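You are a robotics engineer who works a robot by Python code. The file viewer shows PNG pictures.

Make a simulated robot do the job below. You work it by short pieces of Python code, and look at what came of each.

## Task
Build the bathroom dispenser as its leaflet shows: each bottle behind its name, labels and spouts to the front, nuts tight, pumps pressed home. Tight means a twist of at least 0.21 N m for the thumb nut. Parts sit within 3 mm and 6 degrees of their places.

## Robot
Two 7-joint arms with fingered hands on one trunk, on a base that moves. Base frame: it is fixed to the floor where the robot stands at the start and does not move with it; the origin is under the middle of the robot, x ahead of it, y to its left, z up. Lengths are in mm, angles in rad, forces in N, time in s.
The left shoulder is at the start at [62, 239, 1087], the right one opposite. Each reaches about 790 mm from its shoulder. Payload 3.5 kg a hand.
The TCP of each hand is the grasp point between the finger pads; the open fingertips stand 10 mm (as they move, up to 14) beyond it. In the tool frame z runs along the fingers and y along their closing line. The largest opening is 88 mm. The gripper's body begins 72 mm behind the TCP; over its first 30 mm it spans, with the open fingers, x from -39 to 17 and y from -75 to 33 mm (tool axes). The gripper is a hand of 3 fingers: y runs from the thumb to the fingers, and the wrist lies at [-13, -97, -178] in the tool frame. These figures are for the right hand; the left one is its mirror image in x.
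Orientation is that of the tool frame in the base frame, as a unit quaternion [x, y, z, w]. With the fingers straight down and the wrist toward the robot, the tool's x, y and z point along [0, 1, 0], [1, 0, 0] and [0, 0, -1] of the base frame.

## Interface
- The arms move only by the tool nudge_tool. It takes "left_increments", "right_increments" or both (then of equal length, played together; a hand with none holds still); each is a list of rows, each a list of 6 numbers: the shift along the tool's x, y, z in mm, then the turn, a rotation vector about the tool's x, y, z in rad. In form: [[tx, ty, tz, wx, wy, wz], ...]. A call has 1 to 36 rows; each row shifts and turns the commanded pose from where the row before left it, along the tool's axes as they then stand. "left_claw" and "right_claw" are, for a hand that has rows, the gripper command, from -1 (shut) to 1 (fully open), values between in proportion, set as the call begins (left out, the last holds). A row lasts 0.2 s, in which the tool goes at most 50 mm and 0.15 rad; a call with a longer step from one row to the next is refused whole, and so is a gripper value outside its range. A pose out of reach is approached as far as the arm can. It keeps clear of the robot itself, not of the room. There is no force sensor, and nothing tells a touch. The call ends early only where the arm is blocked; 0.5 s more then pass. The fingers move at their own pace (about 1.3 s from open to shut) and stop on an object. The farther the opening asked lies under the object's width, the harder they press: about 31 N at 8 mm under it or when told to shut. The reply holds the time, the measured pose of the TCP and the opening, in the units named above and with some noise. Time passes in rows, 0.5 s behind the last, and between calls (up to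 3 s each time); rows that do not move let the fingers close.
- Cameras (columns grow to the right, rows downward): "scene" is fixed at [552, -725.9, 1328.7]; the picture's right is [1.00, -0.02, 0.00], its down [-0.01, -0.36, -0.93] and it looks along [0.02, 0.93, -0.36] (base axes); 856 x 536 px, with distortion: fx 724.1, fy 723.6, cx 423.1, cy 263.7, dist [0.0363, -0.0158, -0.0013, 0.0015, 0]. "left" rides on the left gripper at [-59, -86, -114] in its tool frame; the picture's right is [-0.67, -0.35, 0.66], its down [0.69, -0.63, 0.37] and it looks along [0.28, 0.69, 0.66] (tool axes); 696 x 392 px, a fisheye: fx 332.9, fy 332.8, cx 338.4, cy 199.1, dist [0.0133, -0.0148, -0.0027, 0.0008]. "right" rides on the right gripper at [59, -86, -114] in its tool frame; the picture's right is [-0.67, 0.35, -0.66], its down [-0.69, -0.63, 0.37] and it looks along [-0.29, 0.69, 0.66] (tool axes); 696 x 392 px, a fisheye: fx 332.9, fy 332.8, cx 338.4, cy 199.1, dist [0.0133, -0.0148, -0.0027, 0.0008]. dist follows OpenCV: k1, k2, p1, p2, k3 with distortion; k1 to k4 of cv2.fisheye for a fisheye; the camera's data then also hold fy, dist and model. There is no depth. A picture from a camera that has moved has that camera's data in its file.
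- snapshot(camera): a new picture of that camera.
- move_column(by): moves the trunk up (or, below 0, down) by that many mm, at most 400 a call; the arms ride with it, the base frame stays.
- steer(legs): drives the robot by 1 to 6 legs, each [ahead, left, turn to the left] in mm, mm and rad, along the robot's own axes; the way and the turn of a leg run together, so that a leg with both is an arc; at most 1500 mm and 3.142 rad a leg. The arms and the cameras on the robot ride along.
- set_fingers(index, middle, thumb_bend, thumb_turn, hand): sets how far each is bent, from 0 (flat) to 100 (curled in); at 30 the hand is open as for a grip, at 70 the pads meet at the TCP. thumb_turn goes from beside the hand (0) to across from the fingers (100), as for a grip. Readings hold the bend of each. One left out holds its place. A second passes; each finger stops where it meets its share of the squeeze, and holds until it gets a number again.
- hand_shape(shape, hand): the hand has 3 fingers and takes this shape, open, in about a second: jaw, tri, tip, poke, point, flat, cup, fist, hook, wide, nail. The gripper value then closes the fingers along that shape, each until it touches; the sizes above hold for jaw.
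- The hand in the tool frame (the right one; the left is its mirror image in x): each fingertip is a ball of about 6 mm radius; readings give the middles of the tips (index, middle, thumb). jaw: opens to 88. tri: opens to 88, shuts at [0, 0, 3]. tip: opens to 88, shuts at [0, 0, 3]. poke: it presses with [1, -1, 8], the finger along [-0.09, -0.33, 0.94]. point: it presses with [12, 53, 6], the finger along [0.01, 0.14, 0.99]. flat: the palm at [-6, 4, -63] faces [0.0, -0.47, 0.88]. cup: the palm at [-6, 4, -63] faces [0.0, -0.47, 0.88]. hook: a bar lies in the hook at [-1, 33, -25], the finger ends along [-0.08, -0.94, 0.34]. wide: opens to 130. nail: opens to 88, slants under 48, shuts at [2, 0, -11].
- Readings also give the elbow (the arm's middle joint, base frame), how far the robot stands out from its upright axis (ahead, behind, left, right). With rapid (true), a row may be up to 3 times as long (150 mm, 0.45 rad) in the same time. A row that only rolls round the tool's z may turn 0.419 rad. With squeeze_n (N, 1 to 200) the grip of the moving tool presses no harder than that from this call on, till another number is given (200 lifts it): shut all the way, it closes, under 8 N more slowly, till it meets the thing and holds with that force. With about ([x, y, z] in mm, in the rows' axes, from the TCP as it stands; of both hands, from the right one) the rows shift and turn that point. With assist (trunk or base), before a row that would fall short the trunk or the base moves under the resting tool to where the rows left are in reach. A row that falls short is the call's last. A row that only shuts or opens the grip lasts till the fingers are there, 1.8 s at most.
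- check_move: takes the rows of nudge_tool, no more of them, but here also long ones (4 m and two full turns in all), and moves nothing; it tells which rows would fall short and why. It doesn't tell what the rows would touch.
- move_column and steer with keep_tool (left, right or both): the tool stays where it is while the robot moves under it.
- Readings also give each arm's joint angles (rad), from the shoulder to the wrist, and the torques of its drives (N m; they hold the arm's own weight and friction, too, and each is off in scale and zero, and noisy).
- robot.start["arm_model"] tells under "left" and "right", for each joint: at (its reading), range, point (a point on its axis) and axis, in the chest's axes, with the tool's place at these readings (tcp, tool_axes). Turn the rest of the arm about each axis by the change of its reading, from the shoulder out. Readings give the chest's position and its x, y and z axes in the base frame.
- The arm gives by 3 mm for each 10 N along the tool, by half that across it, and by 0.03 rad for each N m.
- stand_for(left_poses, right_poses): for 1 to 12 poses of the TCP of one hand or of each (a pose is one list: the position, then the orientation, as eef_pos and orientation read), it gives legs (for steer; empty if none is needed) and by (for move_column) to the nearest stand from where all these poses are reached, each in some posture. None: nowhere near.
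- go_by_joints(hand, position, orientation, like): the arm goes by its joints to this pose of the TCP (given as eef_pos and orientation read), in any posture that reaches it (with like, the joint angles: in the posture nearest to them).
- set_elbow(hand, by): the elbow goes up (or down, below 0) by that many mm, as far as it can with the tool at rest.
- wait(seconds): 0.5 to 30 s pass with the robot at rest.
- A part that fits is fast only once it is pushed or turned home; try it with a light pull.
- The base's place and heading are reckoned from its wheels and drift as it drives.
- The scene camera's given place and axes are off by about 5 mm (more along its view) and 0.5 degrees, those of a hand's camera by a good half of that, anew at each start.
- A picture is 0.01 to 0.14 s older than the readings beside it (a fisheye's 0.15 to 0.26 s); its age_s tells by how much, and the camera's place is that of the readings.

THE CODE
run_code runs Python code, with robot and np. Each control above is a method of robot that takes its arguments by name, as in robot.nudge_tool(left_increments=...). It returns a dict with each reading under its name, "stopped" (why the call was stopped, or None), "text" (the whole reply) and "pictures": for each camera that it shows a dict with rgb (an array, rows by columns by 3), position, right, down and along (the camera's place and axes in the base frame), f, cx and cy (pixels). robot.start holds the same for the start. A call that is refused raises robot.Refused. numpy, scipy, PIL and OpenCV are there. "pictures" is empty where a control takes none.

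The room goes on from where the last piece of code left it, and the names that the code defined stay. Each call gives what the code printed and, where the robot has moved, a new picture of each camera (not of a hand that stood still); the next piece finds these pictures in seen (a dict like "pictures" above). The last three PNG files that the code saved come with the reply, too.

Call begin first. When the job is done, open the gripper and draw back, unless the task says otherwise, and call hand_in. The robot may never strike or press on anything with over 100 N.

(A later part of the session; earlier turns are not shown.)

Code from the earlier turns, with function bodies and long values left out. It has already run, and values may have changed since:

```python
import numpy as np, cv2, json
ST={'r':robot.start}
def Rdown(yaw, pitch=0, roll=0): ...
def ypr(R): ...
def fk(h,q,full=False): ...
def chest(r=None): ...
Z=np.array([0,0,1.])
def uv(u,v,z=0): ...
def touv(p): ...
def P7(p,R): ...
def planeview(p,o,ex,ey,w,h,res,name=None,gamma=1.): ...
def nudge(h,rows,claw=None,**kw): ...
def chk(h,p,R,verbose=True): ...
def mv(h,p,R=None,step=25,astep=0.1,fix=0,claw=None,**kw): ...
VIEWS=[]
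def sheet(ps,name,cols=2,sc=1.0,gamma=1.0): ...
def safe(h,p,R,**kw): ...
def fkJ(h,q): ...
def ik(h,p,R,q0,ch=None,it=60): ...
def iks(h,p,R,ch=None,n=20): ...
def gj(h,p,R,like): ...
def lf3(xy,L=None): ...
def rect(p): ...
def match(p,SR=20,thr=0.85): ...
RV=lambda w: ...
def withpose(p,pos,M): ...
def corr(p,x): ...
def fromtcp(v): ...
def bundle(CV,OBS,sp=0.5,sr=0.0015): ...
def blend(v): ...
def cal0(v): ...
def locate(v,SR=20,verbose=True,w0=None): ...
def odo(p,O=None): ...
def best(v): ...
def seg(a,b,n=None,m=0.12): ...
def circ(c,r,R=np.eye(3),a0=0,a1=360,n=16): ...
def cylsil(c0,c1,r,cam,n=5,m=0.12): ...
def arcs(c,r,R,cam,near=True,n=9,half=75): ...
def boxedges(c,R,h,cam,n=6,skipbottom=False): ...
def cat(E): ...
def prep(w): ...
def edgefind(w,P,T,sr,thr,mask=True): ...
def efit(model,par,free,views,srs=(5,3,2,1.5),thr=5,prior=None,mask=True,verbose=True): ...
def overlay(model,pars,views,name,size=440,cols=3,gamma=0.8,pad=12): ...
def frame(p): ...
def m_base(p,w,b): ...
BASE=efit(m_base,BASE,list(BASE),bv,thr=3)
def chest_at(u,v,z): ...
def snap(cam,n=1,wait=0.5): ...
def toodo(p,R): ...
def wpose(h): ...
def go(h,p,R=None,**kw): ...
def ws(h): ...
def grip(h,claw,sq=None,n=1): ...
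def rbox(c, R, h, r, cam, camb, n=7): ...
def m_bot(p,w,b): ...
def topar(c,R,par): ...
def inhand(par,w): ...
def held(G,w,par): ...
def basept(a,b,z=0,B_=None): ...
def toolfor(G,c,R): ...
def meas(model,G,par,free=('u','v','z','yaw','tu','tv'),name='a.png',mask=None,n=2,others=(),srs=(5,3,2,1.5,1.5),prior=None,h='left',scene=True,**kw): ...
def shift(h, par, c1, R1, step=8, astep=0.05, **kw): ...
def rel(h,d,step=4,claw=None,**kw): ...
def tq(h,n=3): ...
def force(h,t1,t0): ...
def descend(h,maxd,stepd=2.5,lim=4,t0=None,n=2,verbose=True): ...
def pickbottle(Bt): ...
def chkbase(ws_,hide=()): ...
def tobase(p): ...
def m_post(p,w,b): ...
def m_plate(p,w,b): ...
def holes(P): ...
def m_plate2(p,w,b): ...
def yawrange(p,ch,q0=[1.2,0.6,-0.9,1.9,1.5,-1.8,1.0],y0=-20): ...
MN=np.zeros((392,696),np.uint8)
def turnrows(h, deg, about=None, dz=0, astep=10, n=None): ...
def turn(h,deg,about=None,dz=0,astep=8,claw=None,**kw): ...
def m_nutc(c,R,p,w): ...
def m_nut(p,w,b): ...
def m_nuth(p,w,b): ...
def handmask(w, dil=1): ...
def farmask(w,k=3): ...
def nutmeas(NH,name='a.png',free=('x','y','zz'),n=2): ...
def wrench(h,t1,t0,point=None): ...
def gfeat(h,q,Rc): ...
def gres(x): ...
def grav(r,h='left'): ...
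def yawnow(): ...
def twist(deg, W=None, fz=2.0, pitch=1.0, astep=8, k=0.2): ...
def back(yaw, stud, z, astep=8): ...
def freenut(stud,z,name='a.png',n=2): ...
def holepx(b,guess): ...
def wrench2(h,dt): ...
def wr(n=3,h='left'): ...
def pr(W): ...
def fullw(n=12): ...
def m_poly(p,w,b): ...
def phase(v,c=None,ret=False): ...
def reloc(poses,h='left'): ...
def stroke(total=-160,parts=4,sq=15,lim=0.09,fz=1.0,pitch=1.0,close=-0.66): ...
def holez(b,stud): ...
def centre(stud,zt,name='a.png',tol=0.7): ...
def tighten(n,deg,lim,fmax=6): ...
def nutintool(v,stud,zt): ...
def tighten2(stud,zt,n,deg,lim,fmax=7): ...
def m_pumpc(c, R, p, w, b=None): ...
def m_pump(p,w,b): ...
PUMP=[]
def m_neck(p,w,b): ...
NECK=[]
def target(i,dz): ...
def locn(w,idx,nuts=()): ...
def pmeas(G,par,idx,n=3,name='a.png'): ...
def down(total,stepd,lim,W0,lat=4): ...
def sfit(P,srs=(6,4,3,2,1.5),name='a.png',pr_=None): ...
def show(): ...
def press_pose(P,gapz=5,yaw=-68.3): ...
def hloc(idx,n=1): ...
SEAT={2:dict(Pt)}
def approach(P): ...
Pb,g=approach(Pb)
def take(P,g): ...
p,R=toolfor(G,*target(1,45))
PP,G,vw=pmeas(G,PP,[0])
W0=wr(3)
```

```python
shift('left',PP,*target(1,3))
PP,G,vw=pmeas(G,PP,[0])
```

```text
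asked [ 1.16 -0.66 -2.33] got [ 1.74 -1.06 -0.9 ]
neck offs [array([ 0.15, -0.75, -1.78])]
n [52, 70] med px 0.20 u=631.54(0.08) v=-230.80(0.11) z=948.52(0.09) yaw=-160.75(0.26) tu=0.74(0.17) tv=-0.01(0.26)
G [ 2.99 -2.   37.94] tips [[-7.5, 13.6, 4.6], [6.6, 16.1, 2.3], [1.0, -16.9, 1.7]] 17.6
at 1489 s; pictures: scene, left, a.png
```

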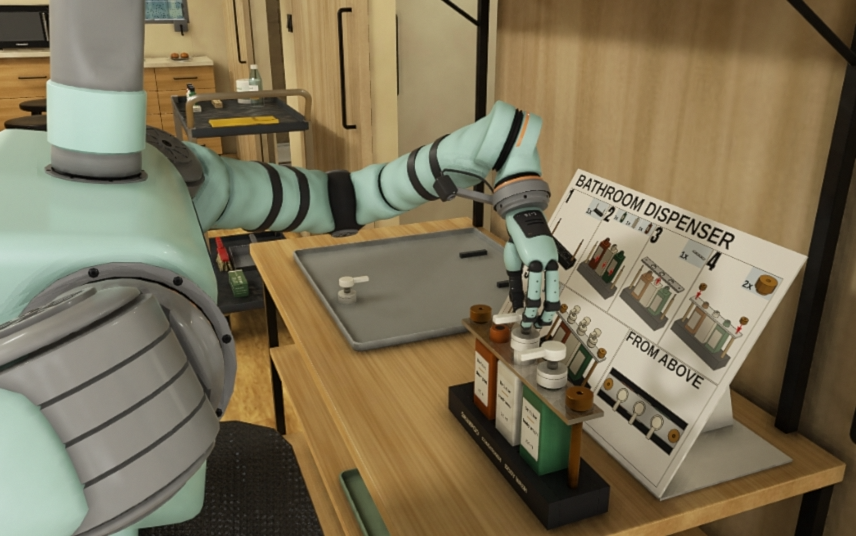

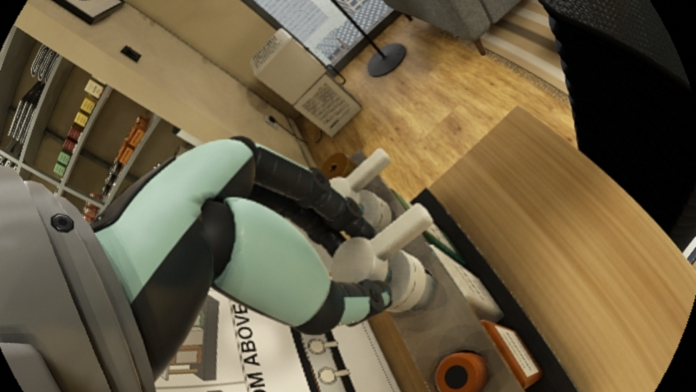

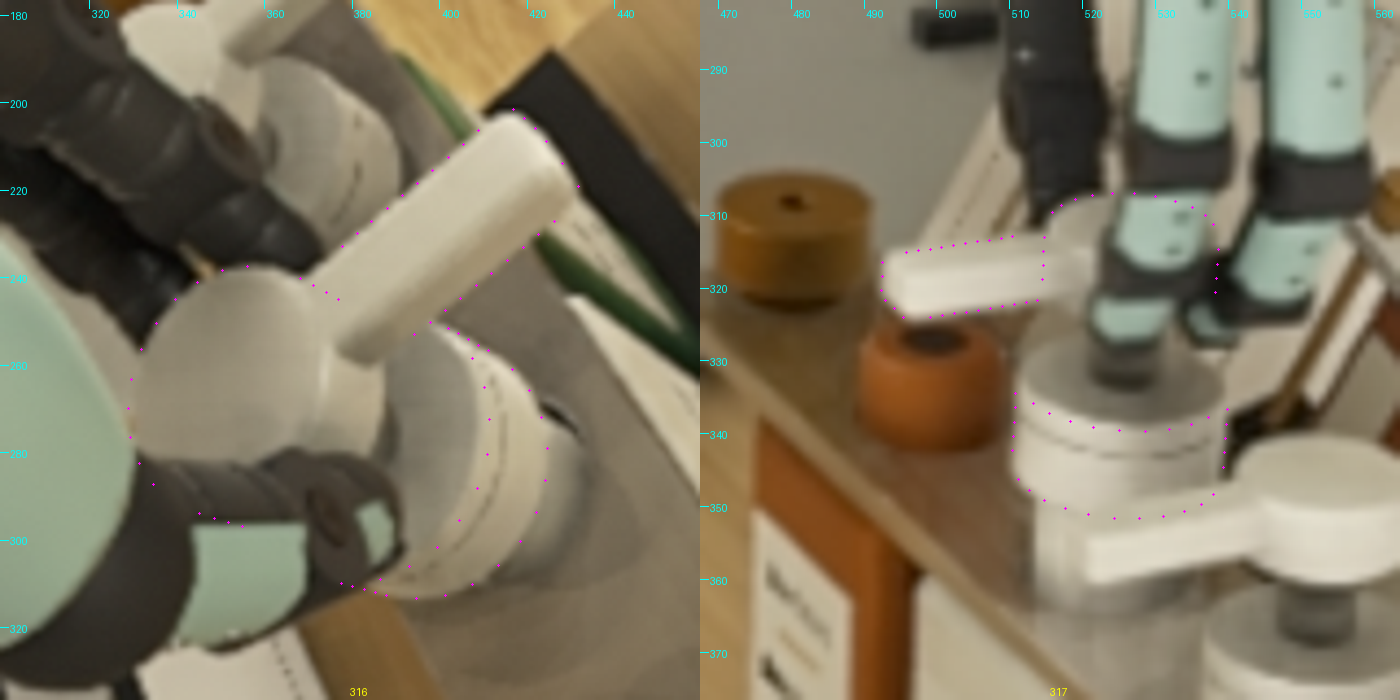

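```python
nudge('left',[[-0.5,0.2,1.5,0,0,-np.radians(1.0)]]);show()
W=down(14,2,7,W0,lat=3)
PP,G1,vw=pmeas(G,PP,[0])
```

```text
uvz [ 630.  -231.   985.3] F [0.1 0.3 0.1] M [-0.02  0.02 -0.01] gap 17.6 [[-7.5, 13.6, 4.6], [6.6, 16.1, 2.3], [1.0, -16.9, 1.7]]
cmd 2 uvz [ 631.1 -231.2  983.2] F [ 0.1 -0.  -0. ] M [-0.    0.02 -0.01] gap 17.7
cmd 4 uvz [ 629.5 -232.   982.7] F [0.1 0.  0.2] M [ 0.  0. -0.] gap 17.7
cmd 6 uvz [ 631.4 -230.6  979.6] F [ 0.5 -0.2  1.5] M [-0.    0.   -0.01] gap 17.6
cmd 8 uvz [ 631.2 -230.6  979.3] F [ 0.7 -0.2  2.3] M [-0.    0.03 -0.  ] gap 18.9
cmd 10 uvz [ 629.7 -232.1  977.7] F [0.4 0.2 5.1] M [ 0.01 -0.01  0.01] gap 19.0
cmd 12 uvz [ 630.7 -230.6  976.3] F [-0.  -0.1  7.6] M [0.01 0.01 0.02] gap 19.8
neck offs [array([-0.32, -1.52, -0.19])]
n [49, 68] med px 0.18 u=631.07(0.08) v=-231.08(0.11) z=939.46(0.10) yaw=-160.64(0.28) tu=1.22(0.20) tv=-0.43(0.26)
G [ 2.61 -1.33 36.51] tips [[-6.8, 13.1, 2.7], [7.7, 15.0, 3.1], [1.1, -16.8, 1.8]] 19.2
at 1504 s; pictures: scene, left, a.png
```

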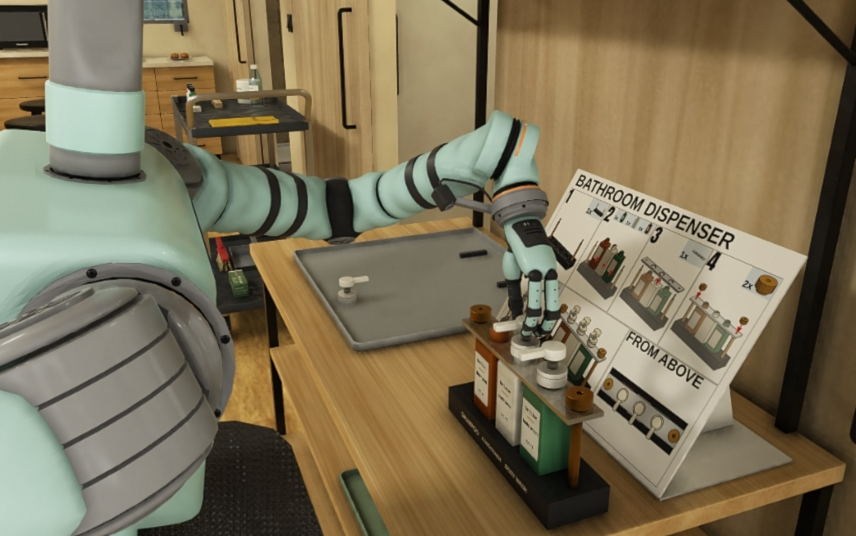

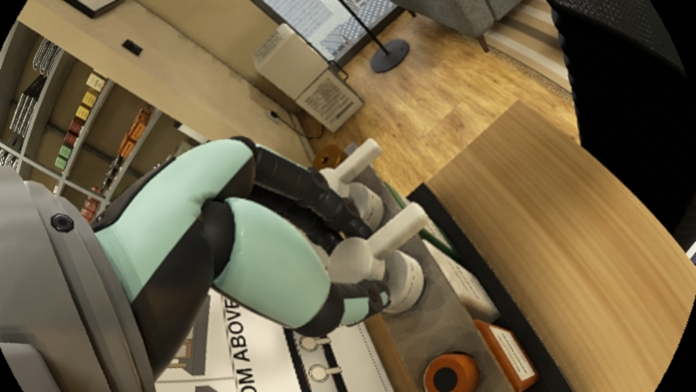

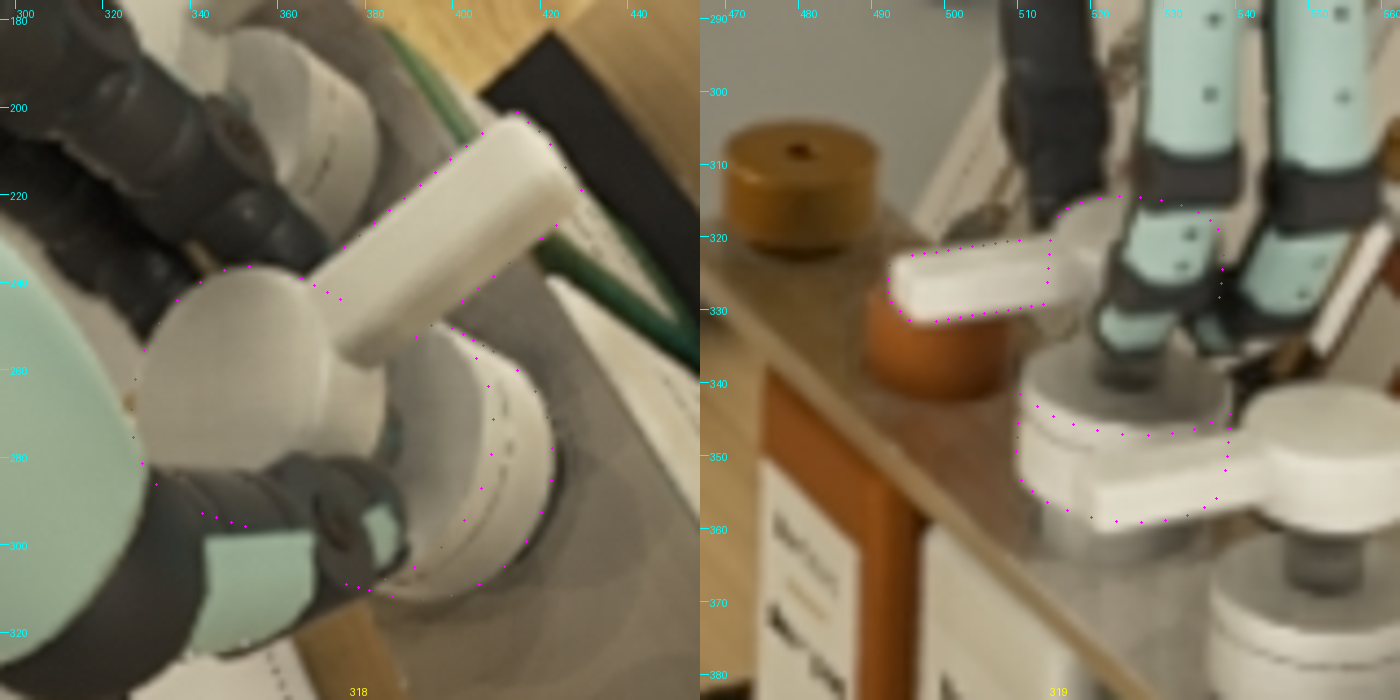

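```python
W=down(2,2,10,W0,lat=3)
rel('left',3*Z,step=1.5);show()
grip('left',-0.18,n=1);show()
rel('left',24*Z,step=4);show()
def sfit(P,idx,srs=(6,4,3,2,1.5),name='a.png',pr_=None):
    s=best(snap('scene',2));w=hloc(idx)
    P=efit(m_pump,P,['u','v','z','yaw','tu','tv'],[w,s],srs=srs,prior=pr_ or dict(u=2,v=2,z=3,yaw=5,tu=3,tv=3))
    overlay(m_pump,P,[w,s],name,cols=2,size=700,pad=25);return P
Pt=sfit(PP,[0],srs=(4,3,2,1.5,1.5))
```

```text
cmd 2 uvz [ 631.  -232.3  976.2] F [ 0.1  0.7 10.2] M [ 0.01 -0.   -0.01] gap 18.7
uvz [ 631.1 -232.   976.7] F [ 0.3 -0.4  3.9] M [ 0.01  0.03 -0.03] gap 18.6 [[-6.8, 13.1, 2.7], [7.7, 15.0, 3.1], [0.0, -15.9, 1.9]]
gap 35.7 bend [53.0, 54.0, 53.0, 100.0] tips [[-8.5, 23.9, 3.6], [7.3, 24.6, 2.4], [1.2, -24.9, 1.6]]
uvz [ 630.8 -232.4  975.3] F [ 0.1 -0.1  0.1] M [ 0.    0.01 -0.01] gap 36.2 [[-8.5, 23.9, 3.6], [7.3, 24.6, 2.4], [1.2, -24.9, 1.6]]
uvz [ 630.3 -231.  1000.1] F [0.2 0.1 0.3] M [-0.01  0.02 -0.02] gap 36.2 [[-8.5, 23.9, 3.6], [8.0, 24.0, 2.9], [1.2, -24.9, 1.6]]
neck offs [array([-0.56, -1.57, -2.8 ])]
n [60, 70] med px 0.22 u=631.24(0.08) v=-230.97(0.09) z=938.54(0.10) yaw=-160.10(0.29) tu=0.38(0.17) tv=-0.17(0.26)
at 1514 s; pictures: scene, left, a.png
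```

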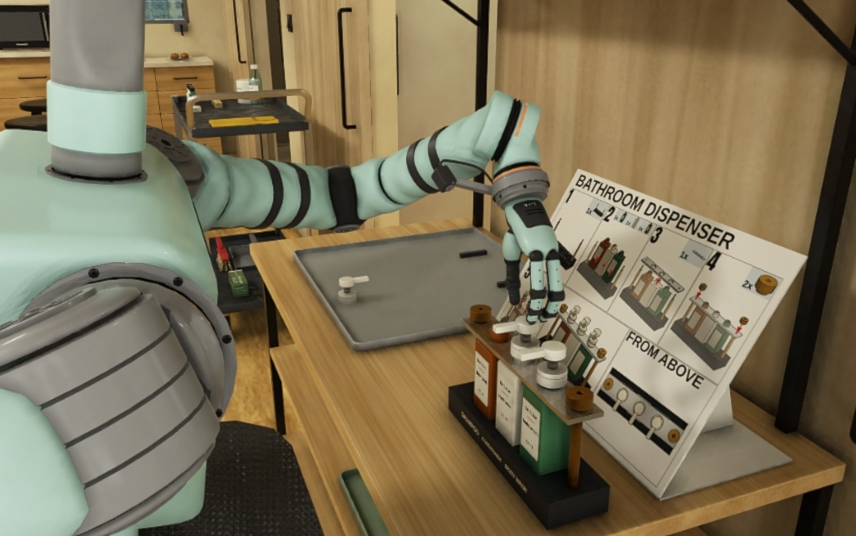

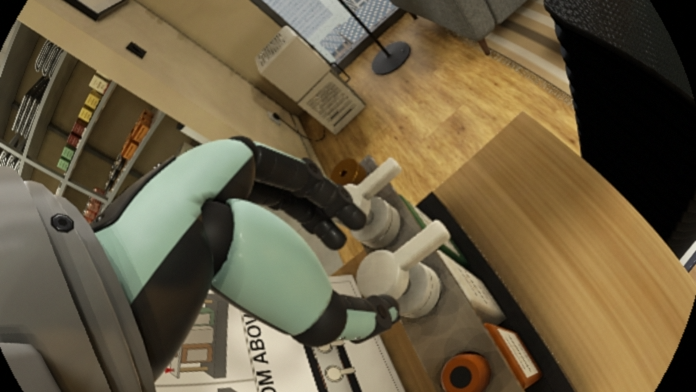

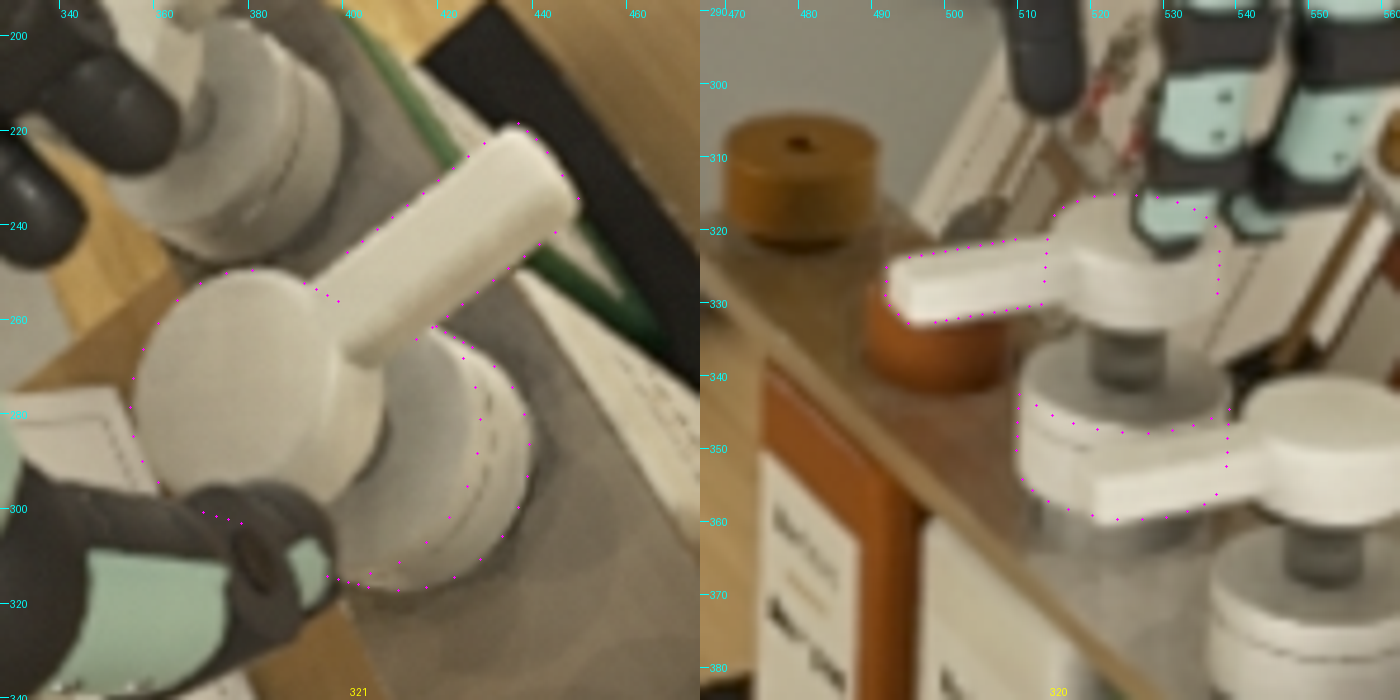

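```python
def press_prep(P,off):
    grip('left',-1,sq=200,n=2)
    p,R=press_pose(P,6);go('left',p-off,R,step=4)
    e=p-off-wpose('left')[0];print('err',touv(e).round(2))
    W0=wr(3);pr(W0);return W0,e
W0,e=press_prep(Pt,uv(-0.8,-1.2,-0.5))
assert np.linalg.norm(e[:2])<3
rel('left',np.array([e[0],e[1],0])*0.7-5.5*Z,step=2);show()
W=down(22.5,2.5,25,W0,lat=4)
Pt=sfit(dict(Pt,z=934.5),[0],srs=(4,3,2,1.5,1.5))
```

```text
gap 0.0 bend [73.0, 75.0, 77.0, 100.0] tips [[-8.2, -2.6, 1.5], [7.7, -4.9, -2.8], [0.3, 7.9, -2.3]]
err [-0.16  1.01 -0.12]
yaw -68.2 [ 632.3 -228.9  996.6] F [-0.  -0.1  0. ] M [ 0.004 -0.007  0.006] t7 -0.003 gap 0.0
uvz [ 632.5 -226.6  990.1] F [ 0.   0.3 -0. ] M [-0.01  0.01 -0.01] gap 0.0 [[-5.7, -3.2, 0.7], [8.0, -6.4, -2.8], [0.2, 8.9, -3.1]]
cmd 2.5 uvz [ 633.  -227.4  988.5] F [ 0.3 -0.1  4.9] M [-0.01  0.   -0.  ] gap 0.0
cmd 5.0 uvz [ 631.8 -227.   988.4] F [-0.7  0.3  8.6] M [-0.    0.01  0.03] gap 0.0
cmd 7.5 uvz [ 632.9 -225.7  985.5] F [-0.8  1.7  9.5] M [0.   0.01 0.03] gap 0.0
cmd 10.0 uvz [ 630.4 -227.6  985.1] F [-0.7  2.1  9.7] M [0.   0.   0.02] gap 0.0
cmd 12.5 uvz [ 631.6 -228.4  983.6] F [-0.5  1.  12. ] M [0.   0.   0.02] gap 0.0
cmd 15.0 uvz [ 631.7 -226.9  983.5] F [-1.1  0.8 16.1] M [-0.    0.01  0.03] gap 0.0
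cmd 17.5 uvz [ 631.2 -226.9  983.3] F [-0.9 -0.2 20.8] M [-0.    0.    0.03] gap 0.0
cmd 20.0 uvz [ 631.  -228.2  983. ] F [ 0.  -0.  27.5] M [-0.    0.    0.04] gap 0.0
neck offs [array([-1.26, -1.65, -1.34])]
n [42, 62] med px 0.31 u=631.09(0.08) v=-230.98(0.15) z=934.64(0.11) yaw=-156.58(0.37) tu=-0.20(0.21) tv=1.94(0.34)
at 1535 s; pictures: scene, left, a.png
```

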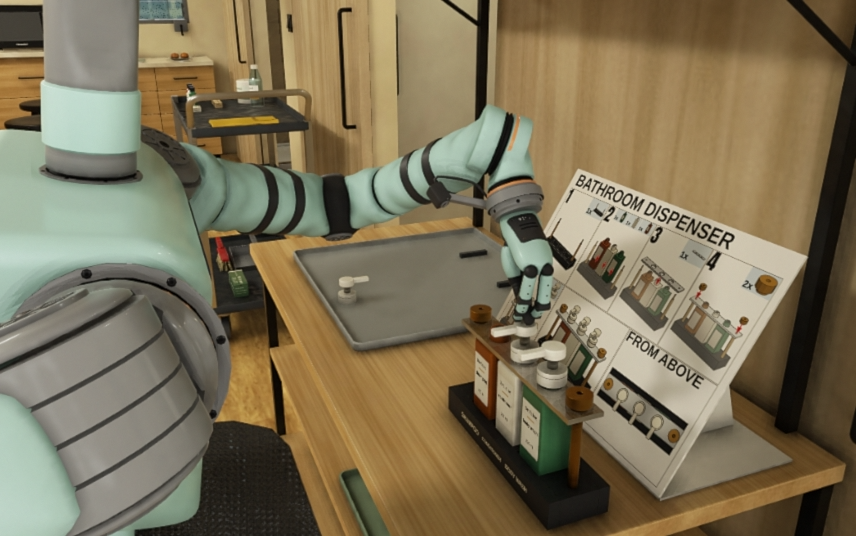

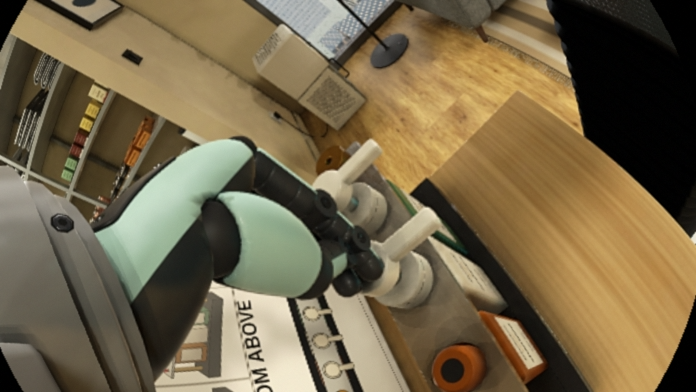

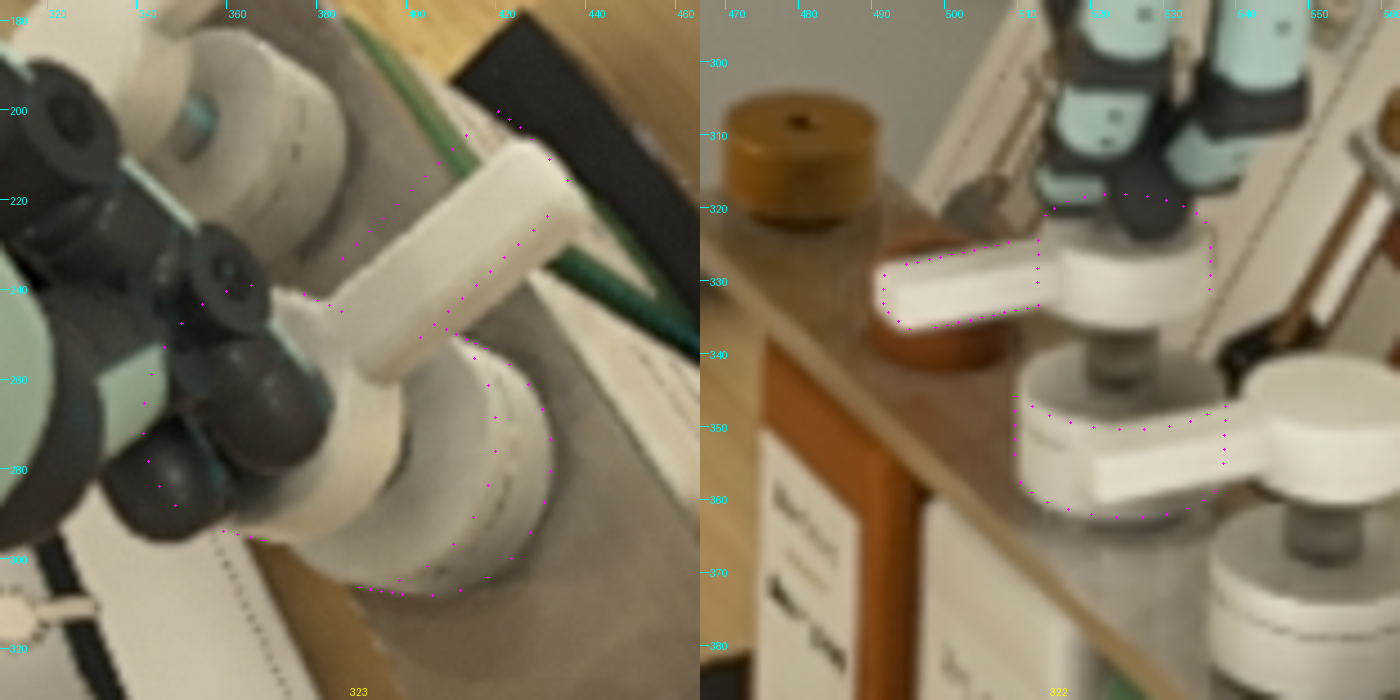

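```python
rel('left',28*Z,step=4);show()
grip('left',0.05,sq=15)
Pt=sfit(dict(Pt,z=934.3,yaw=-162,tv=0.5),[0],srs=(6,4,3,2,1.5,1.5))
print(go('left',uv(622,-225,1040),Rdown(-68),step=15))
print(go('left',uv(620,-215,1040),Rdown(-25),astep=0.12))
print(go('left',uv(620,-195,1040),Rdown(20),astep=0.12));ws('left')
v=snap('left',2);w=best(v);w['mask']=MN;print(w['n']);s=best(snap('scene',2))
SEAT[1]=efit(m_pump,Pt,['u','v','z','yaw','tu','tv'],[w,s],srs=(6,4,3,2,1.5,1.5),prior=dict(u=2,v=2,z=2,yaw=3,tu=2,tv=2))
SEAT[2]=efit(m_pump,SEAT[2],['u','v','z','yaw','tu','tv'],[w,s],srs=(4,3,2,1.5,1.5),prior=dict(u=2,v=2,z=2,yaw=3,tu=2,tv=2))
overlay(m_pump,[SEAT[1],SEAT[2]],[w,s],'b.png',cols=2,size=700,pad=25)
```

```text
uvz [ 633.  -226.9  998.2] F [-0.2  0.6  0.5] M [-0.01  0.01 -0.  ] gap 0.0 [[-6.3, -3.5, 2.1], [8.0, -6.4, -2.8], [0.2, 10.6, -2.1]]
gap 44.6 bend [49.0, 49.0, 51.0, 100.0] tips [[-8.0, 28.1, 3.4], [8.1, 28.9, 2.8], [-0.2, -29.9, 2.8]]
neck offs [array([-0.17, -1.5 , -1.4 ])]
n [63, 61] med px 0.25 u=631.21(0.11) v=-231.51(0.13) z=934.23(0.11) yaw=-160.89(0.32) tu=-0.18(0.20) tv=2.53(0.31)
True
True
True
left uvz [ 620.15 -196.47 1040.05] ypr [20.15  0.25  0.04] gap 44.7 q [ 1.66  1.03 -1.07  2.26  1.85 -2.04  2.23] elbow [ 505.  105. 1185.]
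97
n [68, 62] med px 0.20 u=630.95(0.12) v=-231.74(0.08) z=934.48(0.13) yaw=-160.12(0.21) tu=0.10(0.24) tv=2.19(0.20)
n [64, 73] med px 0.18 u=632.63(0.12) v=-288.93(0.08) z=934.31(0.09) yaw=-159.73(0.23) tu=0.08(0.20) tv=0.20(0.20)
at 1548 s; pictures: scene, left, a.png, b.png
```

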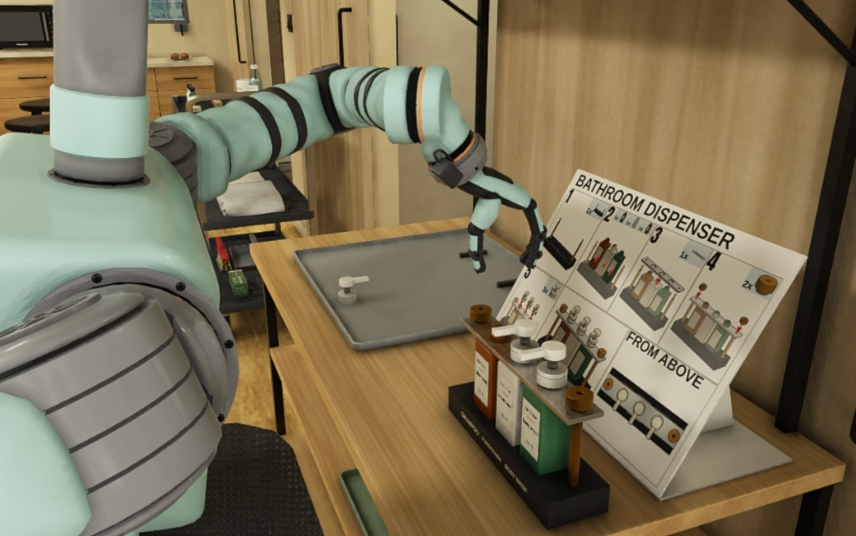

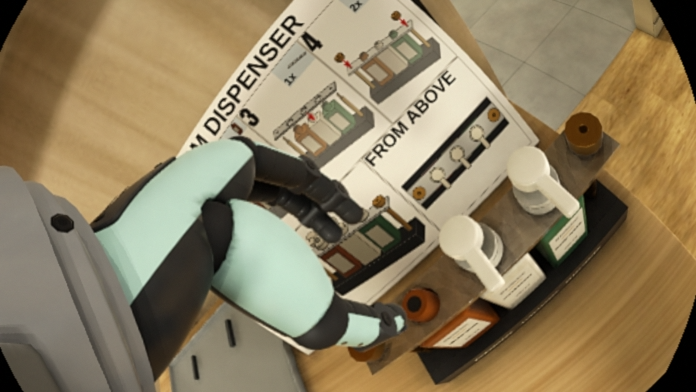

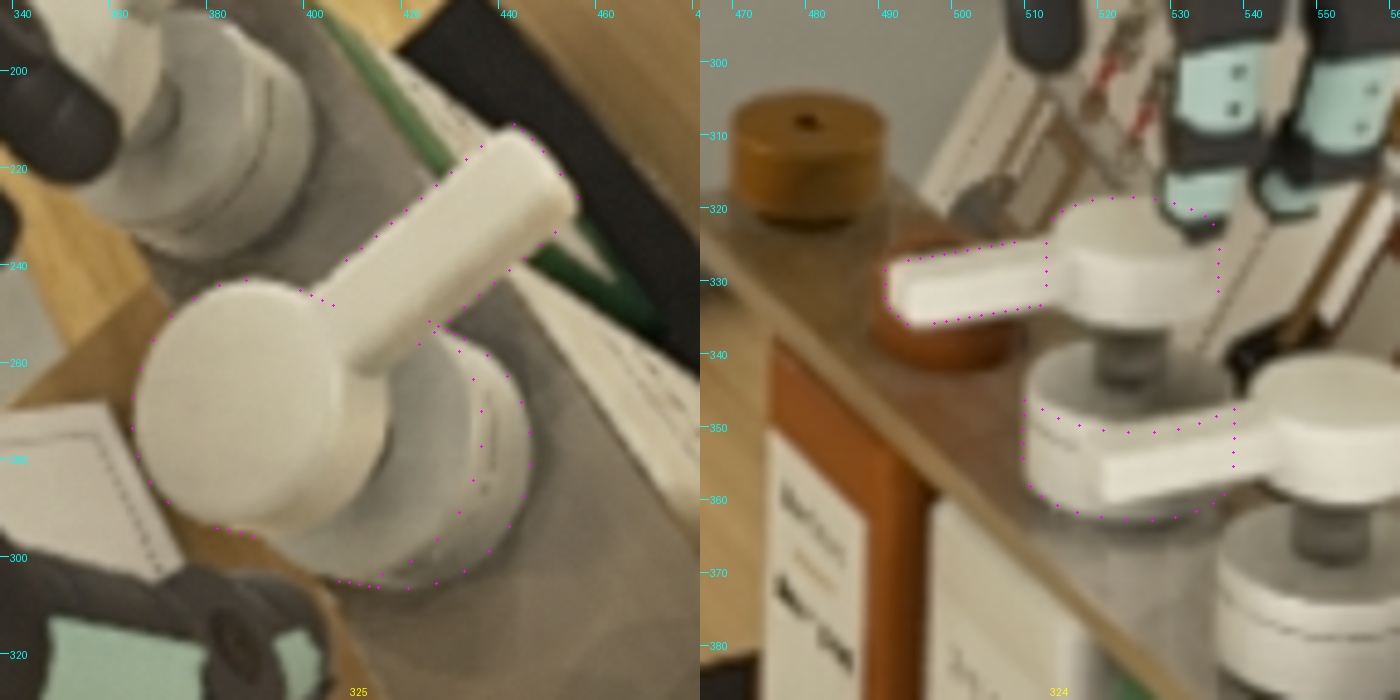

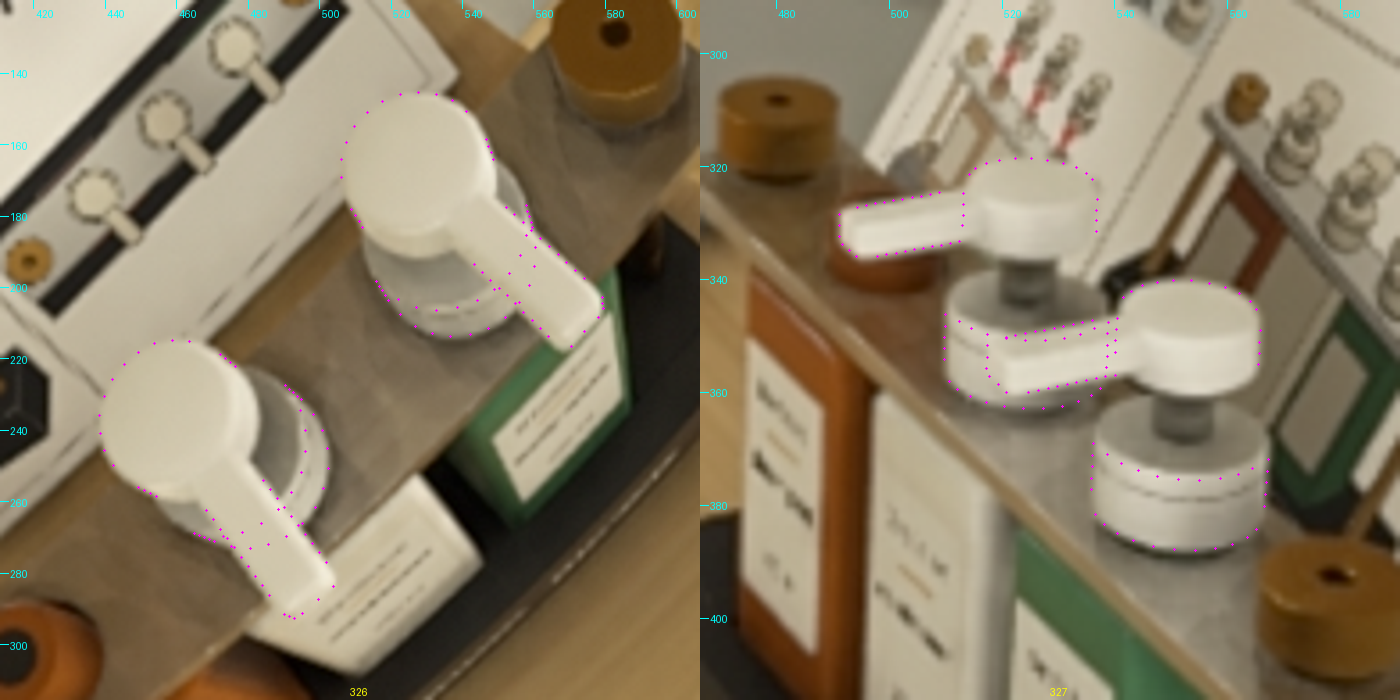

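```python
A=PUMP[0]
print(go('left',uv(600,-30,1040),Rdown(35)));ws('left')
print(go('left',uv(590,200,1000),Rdown(65)));ws('left')
print(go('left',uv(560,280,930),Rdown(95)));ws('left')
print(go('left',uv(A['u'],A['v'],900),Rdown(110)));ws('left')
v2=snap('left',2);w2=best(v2);w2['mask']=MN
Pa=efit(m_pump,A,['u','v','yaw'],[w2],srs=(6,4,3,2,1.5));overlay(m_pump,Pa,[w2],'a.png',size=600,pad=40,cols=1)
```

```text
True
left uvz [ 598.5   -28.04 1040.45] ypr [34.77  0.26  0.  ] gap 44.7 q [ 1.42  1.62 -0.93  2.43  1.82 -1.8   2.02] elbow [ 362.  213. 1207.]
True
left uvz [587.36 200.43 998.45] ypr [65.35 -0.32  0.4 ] gap 44.7 q [ 1.1   2.07 -1.07  2.14  1.59 -1.32  1.79] elbow [ 243.  222. 1245.]
True
left uvz [561.02 277.01 930.75] ypr [94.88 -0.01 -0.23] gap 44.7 q [ 0.96  1.98 -1.16  1.98  1.51 -1.42  2.26] elbow [ 264.  225. 1230.]
True
left uvz [557.31 286.67 899.25] ypr [109.87  -0.43   0.19] gap 44.7 q [ 0.94  1.87 -1.17  1.9   1.59 -1.62  2.54] elbow [ 288.  234. 1204.]
n [70] med px 0.19 u=555.97(0.07) v=283.97(0.07) yaw=20.03(0.19)
at 1556 s; pictures: scene, left, a.png
```

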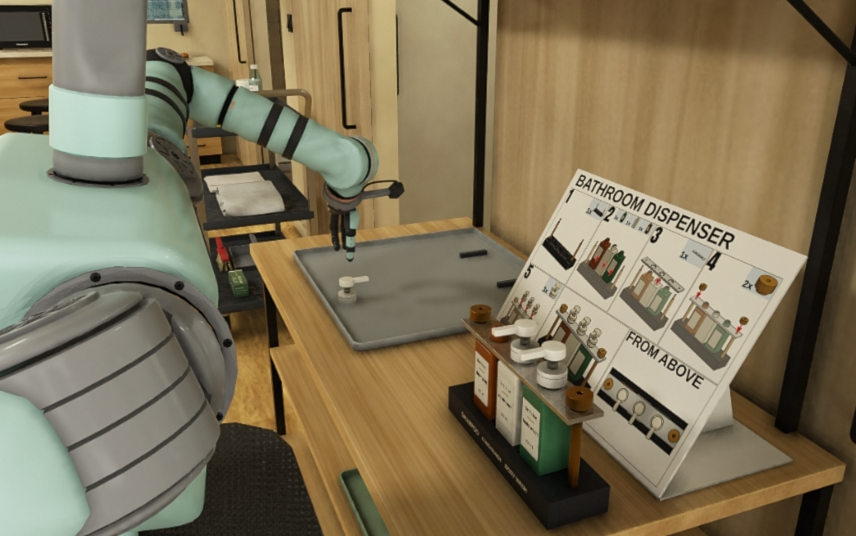

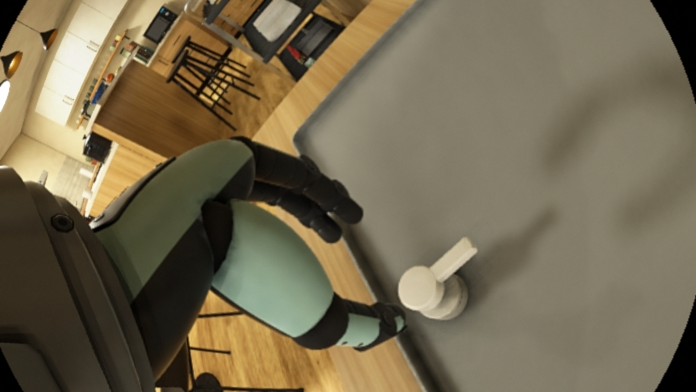

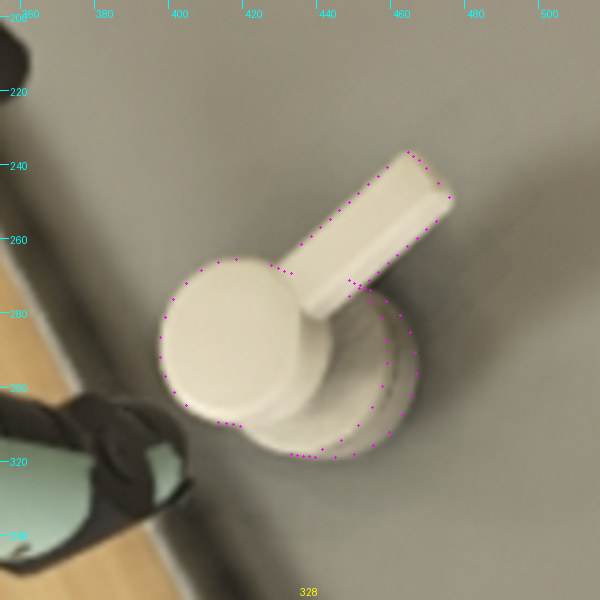

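```python
Pa,g=approach(Pa)
```

```text
True
n [63] med px 0.14 u=555.82(0.14) v=283.08(0.18) yaw=19.91(0.17) z=803.38(0.33)
[-0.15 -0.16 61.92]
left uvz [556.33 283.4  843.25] ypr [109.87   0.15   0.21] gap 44.7 q [ 0.86  1.76 -1.22  1.86  1.45 -1.54  2.62] elbow [ 308.  240. 1173.]
n [53] med px 0.17 u=555.73(0.12) v=283.04(0.20) yaw=20.08(0.19) z=803.98(0.30)
[ 0.36 -0.19 39.38]
at 1561 s; pictures: scene, left, a.png
```

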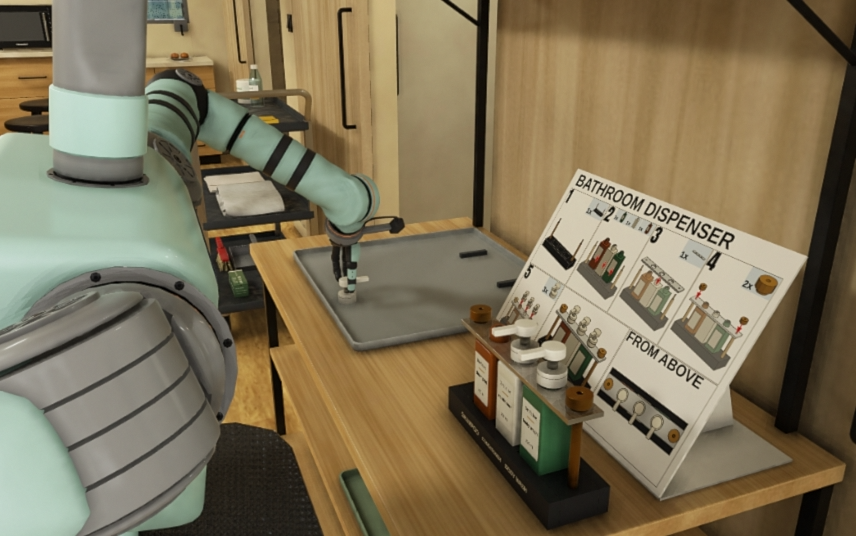

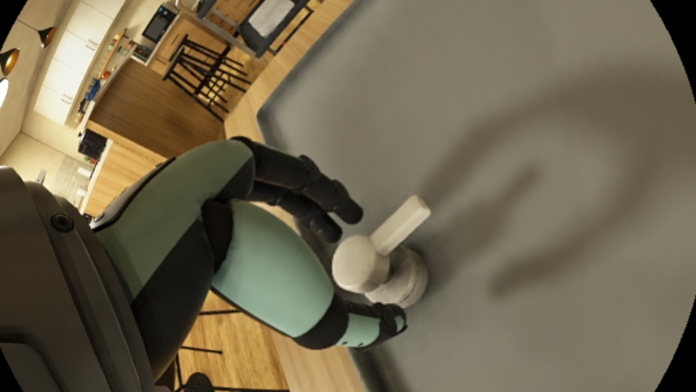

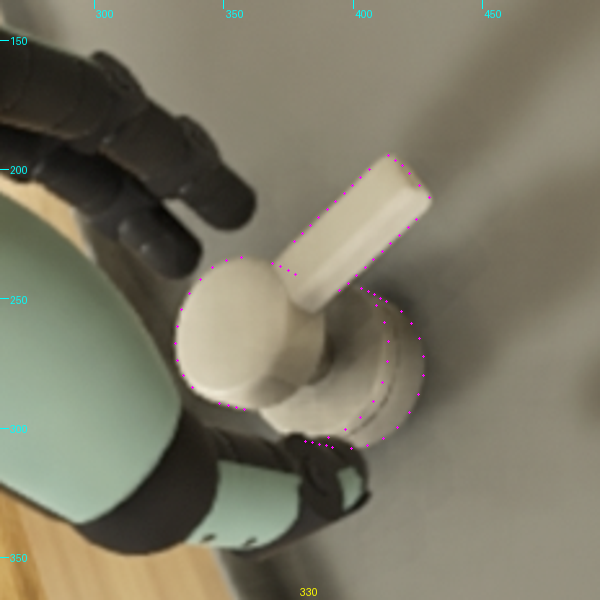

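```python
PP,G=take(Pa,g)
overlay(m_pump,PP,[dict(best(VIEWS[-1]),mask=MN)],'a.png',size=600,pad=40,cols=1)
```

```text
gap 18.3 bend [62.0, 62.0, 60.0, 100.0] tips [[-7.0, 14.4, 2.9], [7.5, 15.6, 2.5], [0.4, -16.9, 1.9]]
n [56] med px 0.12 u=555.32(0.11) v=281.83(0.15) yaw=19.58(0.33) z=803.86(0.25) tu=0.63(0.19) tv=-0.43(0.34)
[ 0.55 -1.37 37.69]
left uvz [555.25 283.37 881.65] ypr [109.87   0.15   0.21] gap 18.3 q [ 0.9   1.84 -1.17  1.9   1.54 -1.6   2.58] elbow [ 292.  234. 1193.]
loc n [0] true-read [0. 0. 0.]
n [54] med px 0.21 u=553.65(0.23) v=282.19(0.21) z=843.41(0.36) yaw=17.82(0.42) tu=0.95(0.38) tv=0.71(0.45)
pred {'u': np.float64(554.57), 'v': np.float64(282.1), 'z': np.float64(843.86), 'yaw': np.float64(19.58), 'tu': np.float64(0.63), 'tv': np.float64(-0.43)}
[ 1.46 -1.28 38.15] [[-0.999 -0.036 -0.013]
 [-0.036  0.999  0.015]
 [ 0.012  0.016 -1.   ]] [[-7.9, 13.2, 2.7], [7.5, 15.6, 2.5], [0.6, -16.9, 1.9]]
at 1566 s; pictures: scene, left, a.png
```

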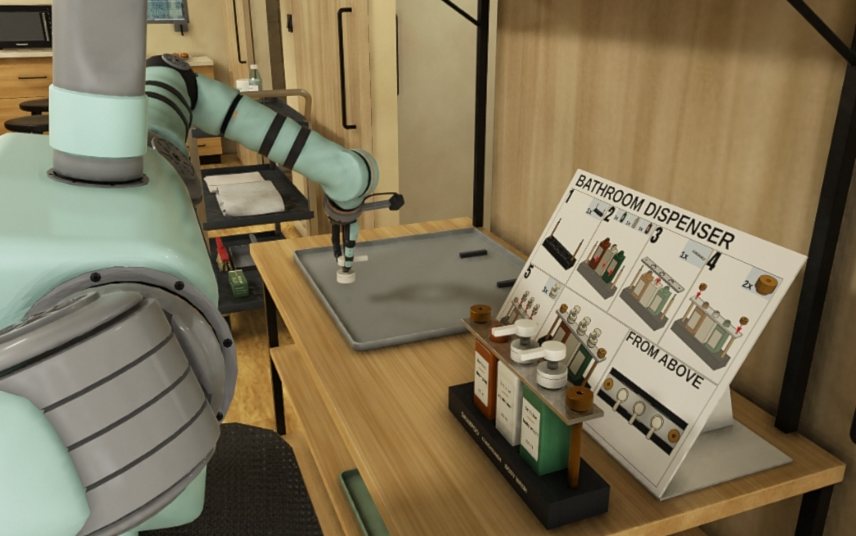

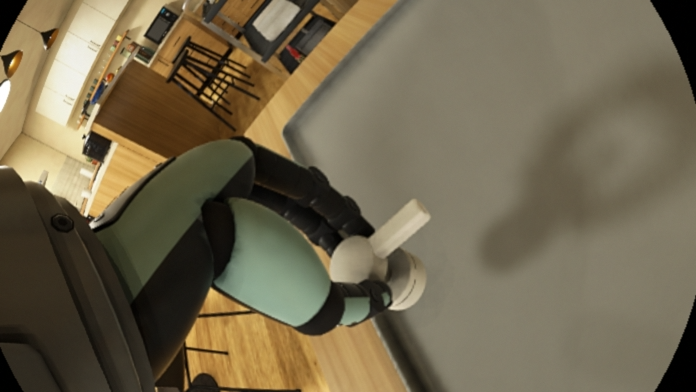

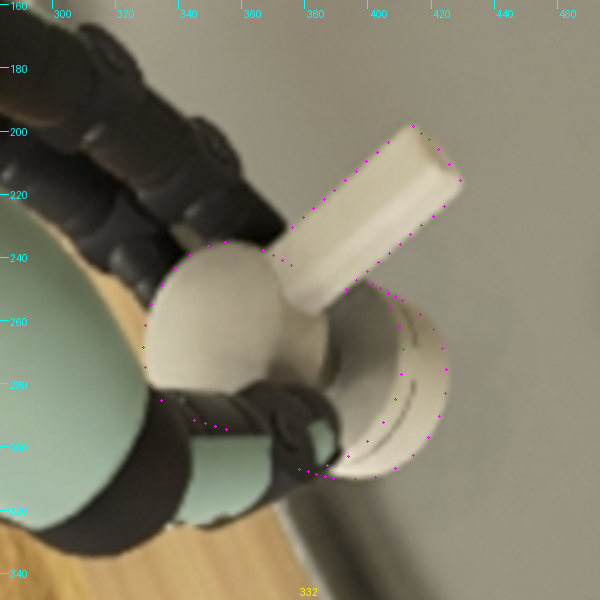

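```python
print(go('left',uv(575,250,980),Rdown(85),step=25));ws('left')
print(go('left',uv(600,150,1040),Rdown(50),step=25));ws('left')
print(go('left',uv(620,-60,1040),Rdown(25),step=25));ws('left')
print(go('left',uv(628,-168,1035),Rdown(20),step=25));ws('left')
PP,G,vw=pmeas(G,PP,[],name='b.png')
print('neck',efit(m_neck,NECK[0],['u','v','z'],vw,srs=(4,3,2,1.5),prior=dict(z=0.7)))
p,R=toolfor(G,*target(0,45));print(touv(p),ypr(R))
print(go('left',p,Rdown(-25),astep=0.1));ws('left')
print(go('left',p,R,astep=0.1));ws('left')
PP,G,vw=pmeas(G,PP,[0])
```

```text
True
left uvz [575.37 249.52 978.85] ypr [85.59  0.34  0.01] gap 18.4 q [ 0.99  2.04 -1.04  2.05  1.6  -1.46  2.1 ] elbow [ 252.  222. 1243.]
True
left uvz [ 599.12  148.66 1042.75] ypr [49.71  0.09 -0.58] gap 18.4 q [ 1.12  2.08 -0.91  2.18  1.73 -1.28  1.53] elbow [ 239.  218. 1255.]
True
left uvz [ 621.62  -59.47 1040.35] ypr [25.11 -0.04 -0.16] gap 18.5 q [ 1.37  1.49 -0.88  2.34  1.77 -1.76  1.85] elbow [ 391.  203. 1187.]
True
left uvz [ 627.84 -166.07 1033.15] ypr [20.06  0.03  0.16] gap 18.4 q [ 1.57  1.13 -1.05  2.28  1.78 -1.96  2.11] elbow [ 483.  135. 1182.]
n [52, 72] med px 0.14 u=625.84(0.12) v=-164.55(0.09) z=995.54(0.11) yaw=-72.31(0.24) tu=1.57(0.27) tv=-1.81(0.16)
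G [ 1.45 -1.49 37.6 ] tips [[-8.0, 14.6, 3.1], [7.0, 15.3, 3.6], [-1.0, -15.6, 2.6]] 18.3
n [20, 16] med px 0.11 u=629.22(0.17) v=-172.66(0.12) z=944.30(0.37)
neck {'u': 629.2195567070783, 'v': -172.66029985698634, 'z': 944.3031829640761, 'yaw': 0, 'rh': 5.7096981295179745, 'r': 12.108194316885934}
[ 628.452 -173.367 1027.893] [-66.577   1.383  -1.588]
True
left uvz [ 627.99 -173.25 1028.65] ypr [-24.96   0.13  -0.22] gap 18.3 q [ 1.26  1.16 -0.73  2.17  1.83 -1.51  0.93] elbow [ 455.  159. 1126.]
True
left uvz [ 628.02 -171.99 1027.05] ypr [-66.61   0.96  -1.6 ] gap 18.3 q [ 1.2   1.02 -0.62  1.88  2.33 -1.66  0.05] elbow [ 475.  139. 1092.]
neck offs [array([-1.  , -1.48,  0.2 ])]
n [49, 71] med px 0.20 u=627.75(0.06) v=-172.31(0.10) z=989.43(0.09) yaw=-160.18(0.28) tu=1.57(0.15) tv=-1.53(0.26)
G [ 1.73 -1.72 37.67] tips [[-7.9, 13.2, 2.9], [7.0, 15.3, 3.6], [0.0, -15.9, 2.3]] 18.7
at 1585 s; pictures: scene, left, b.png, a.png
```

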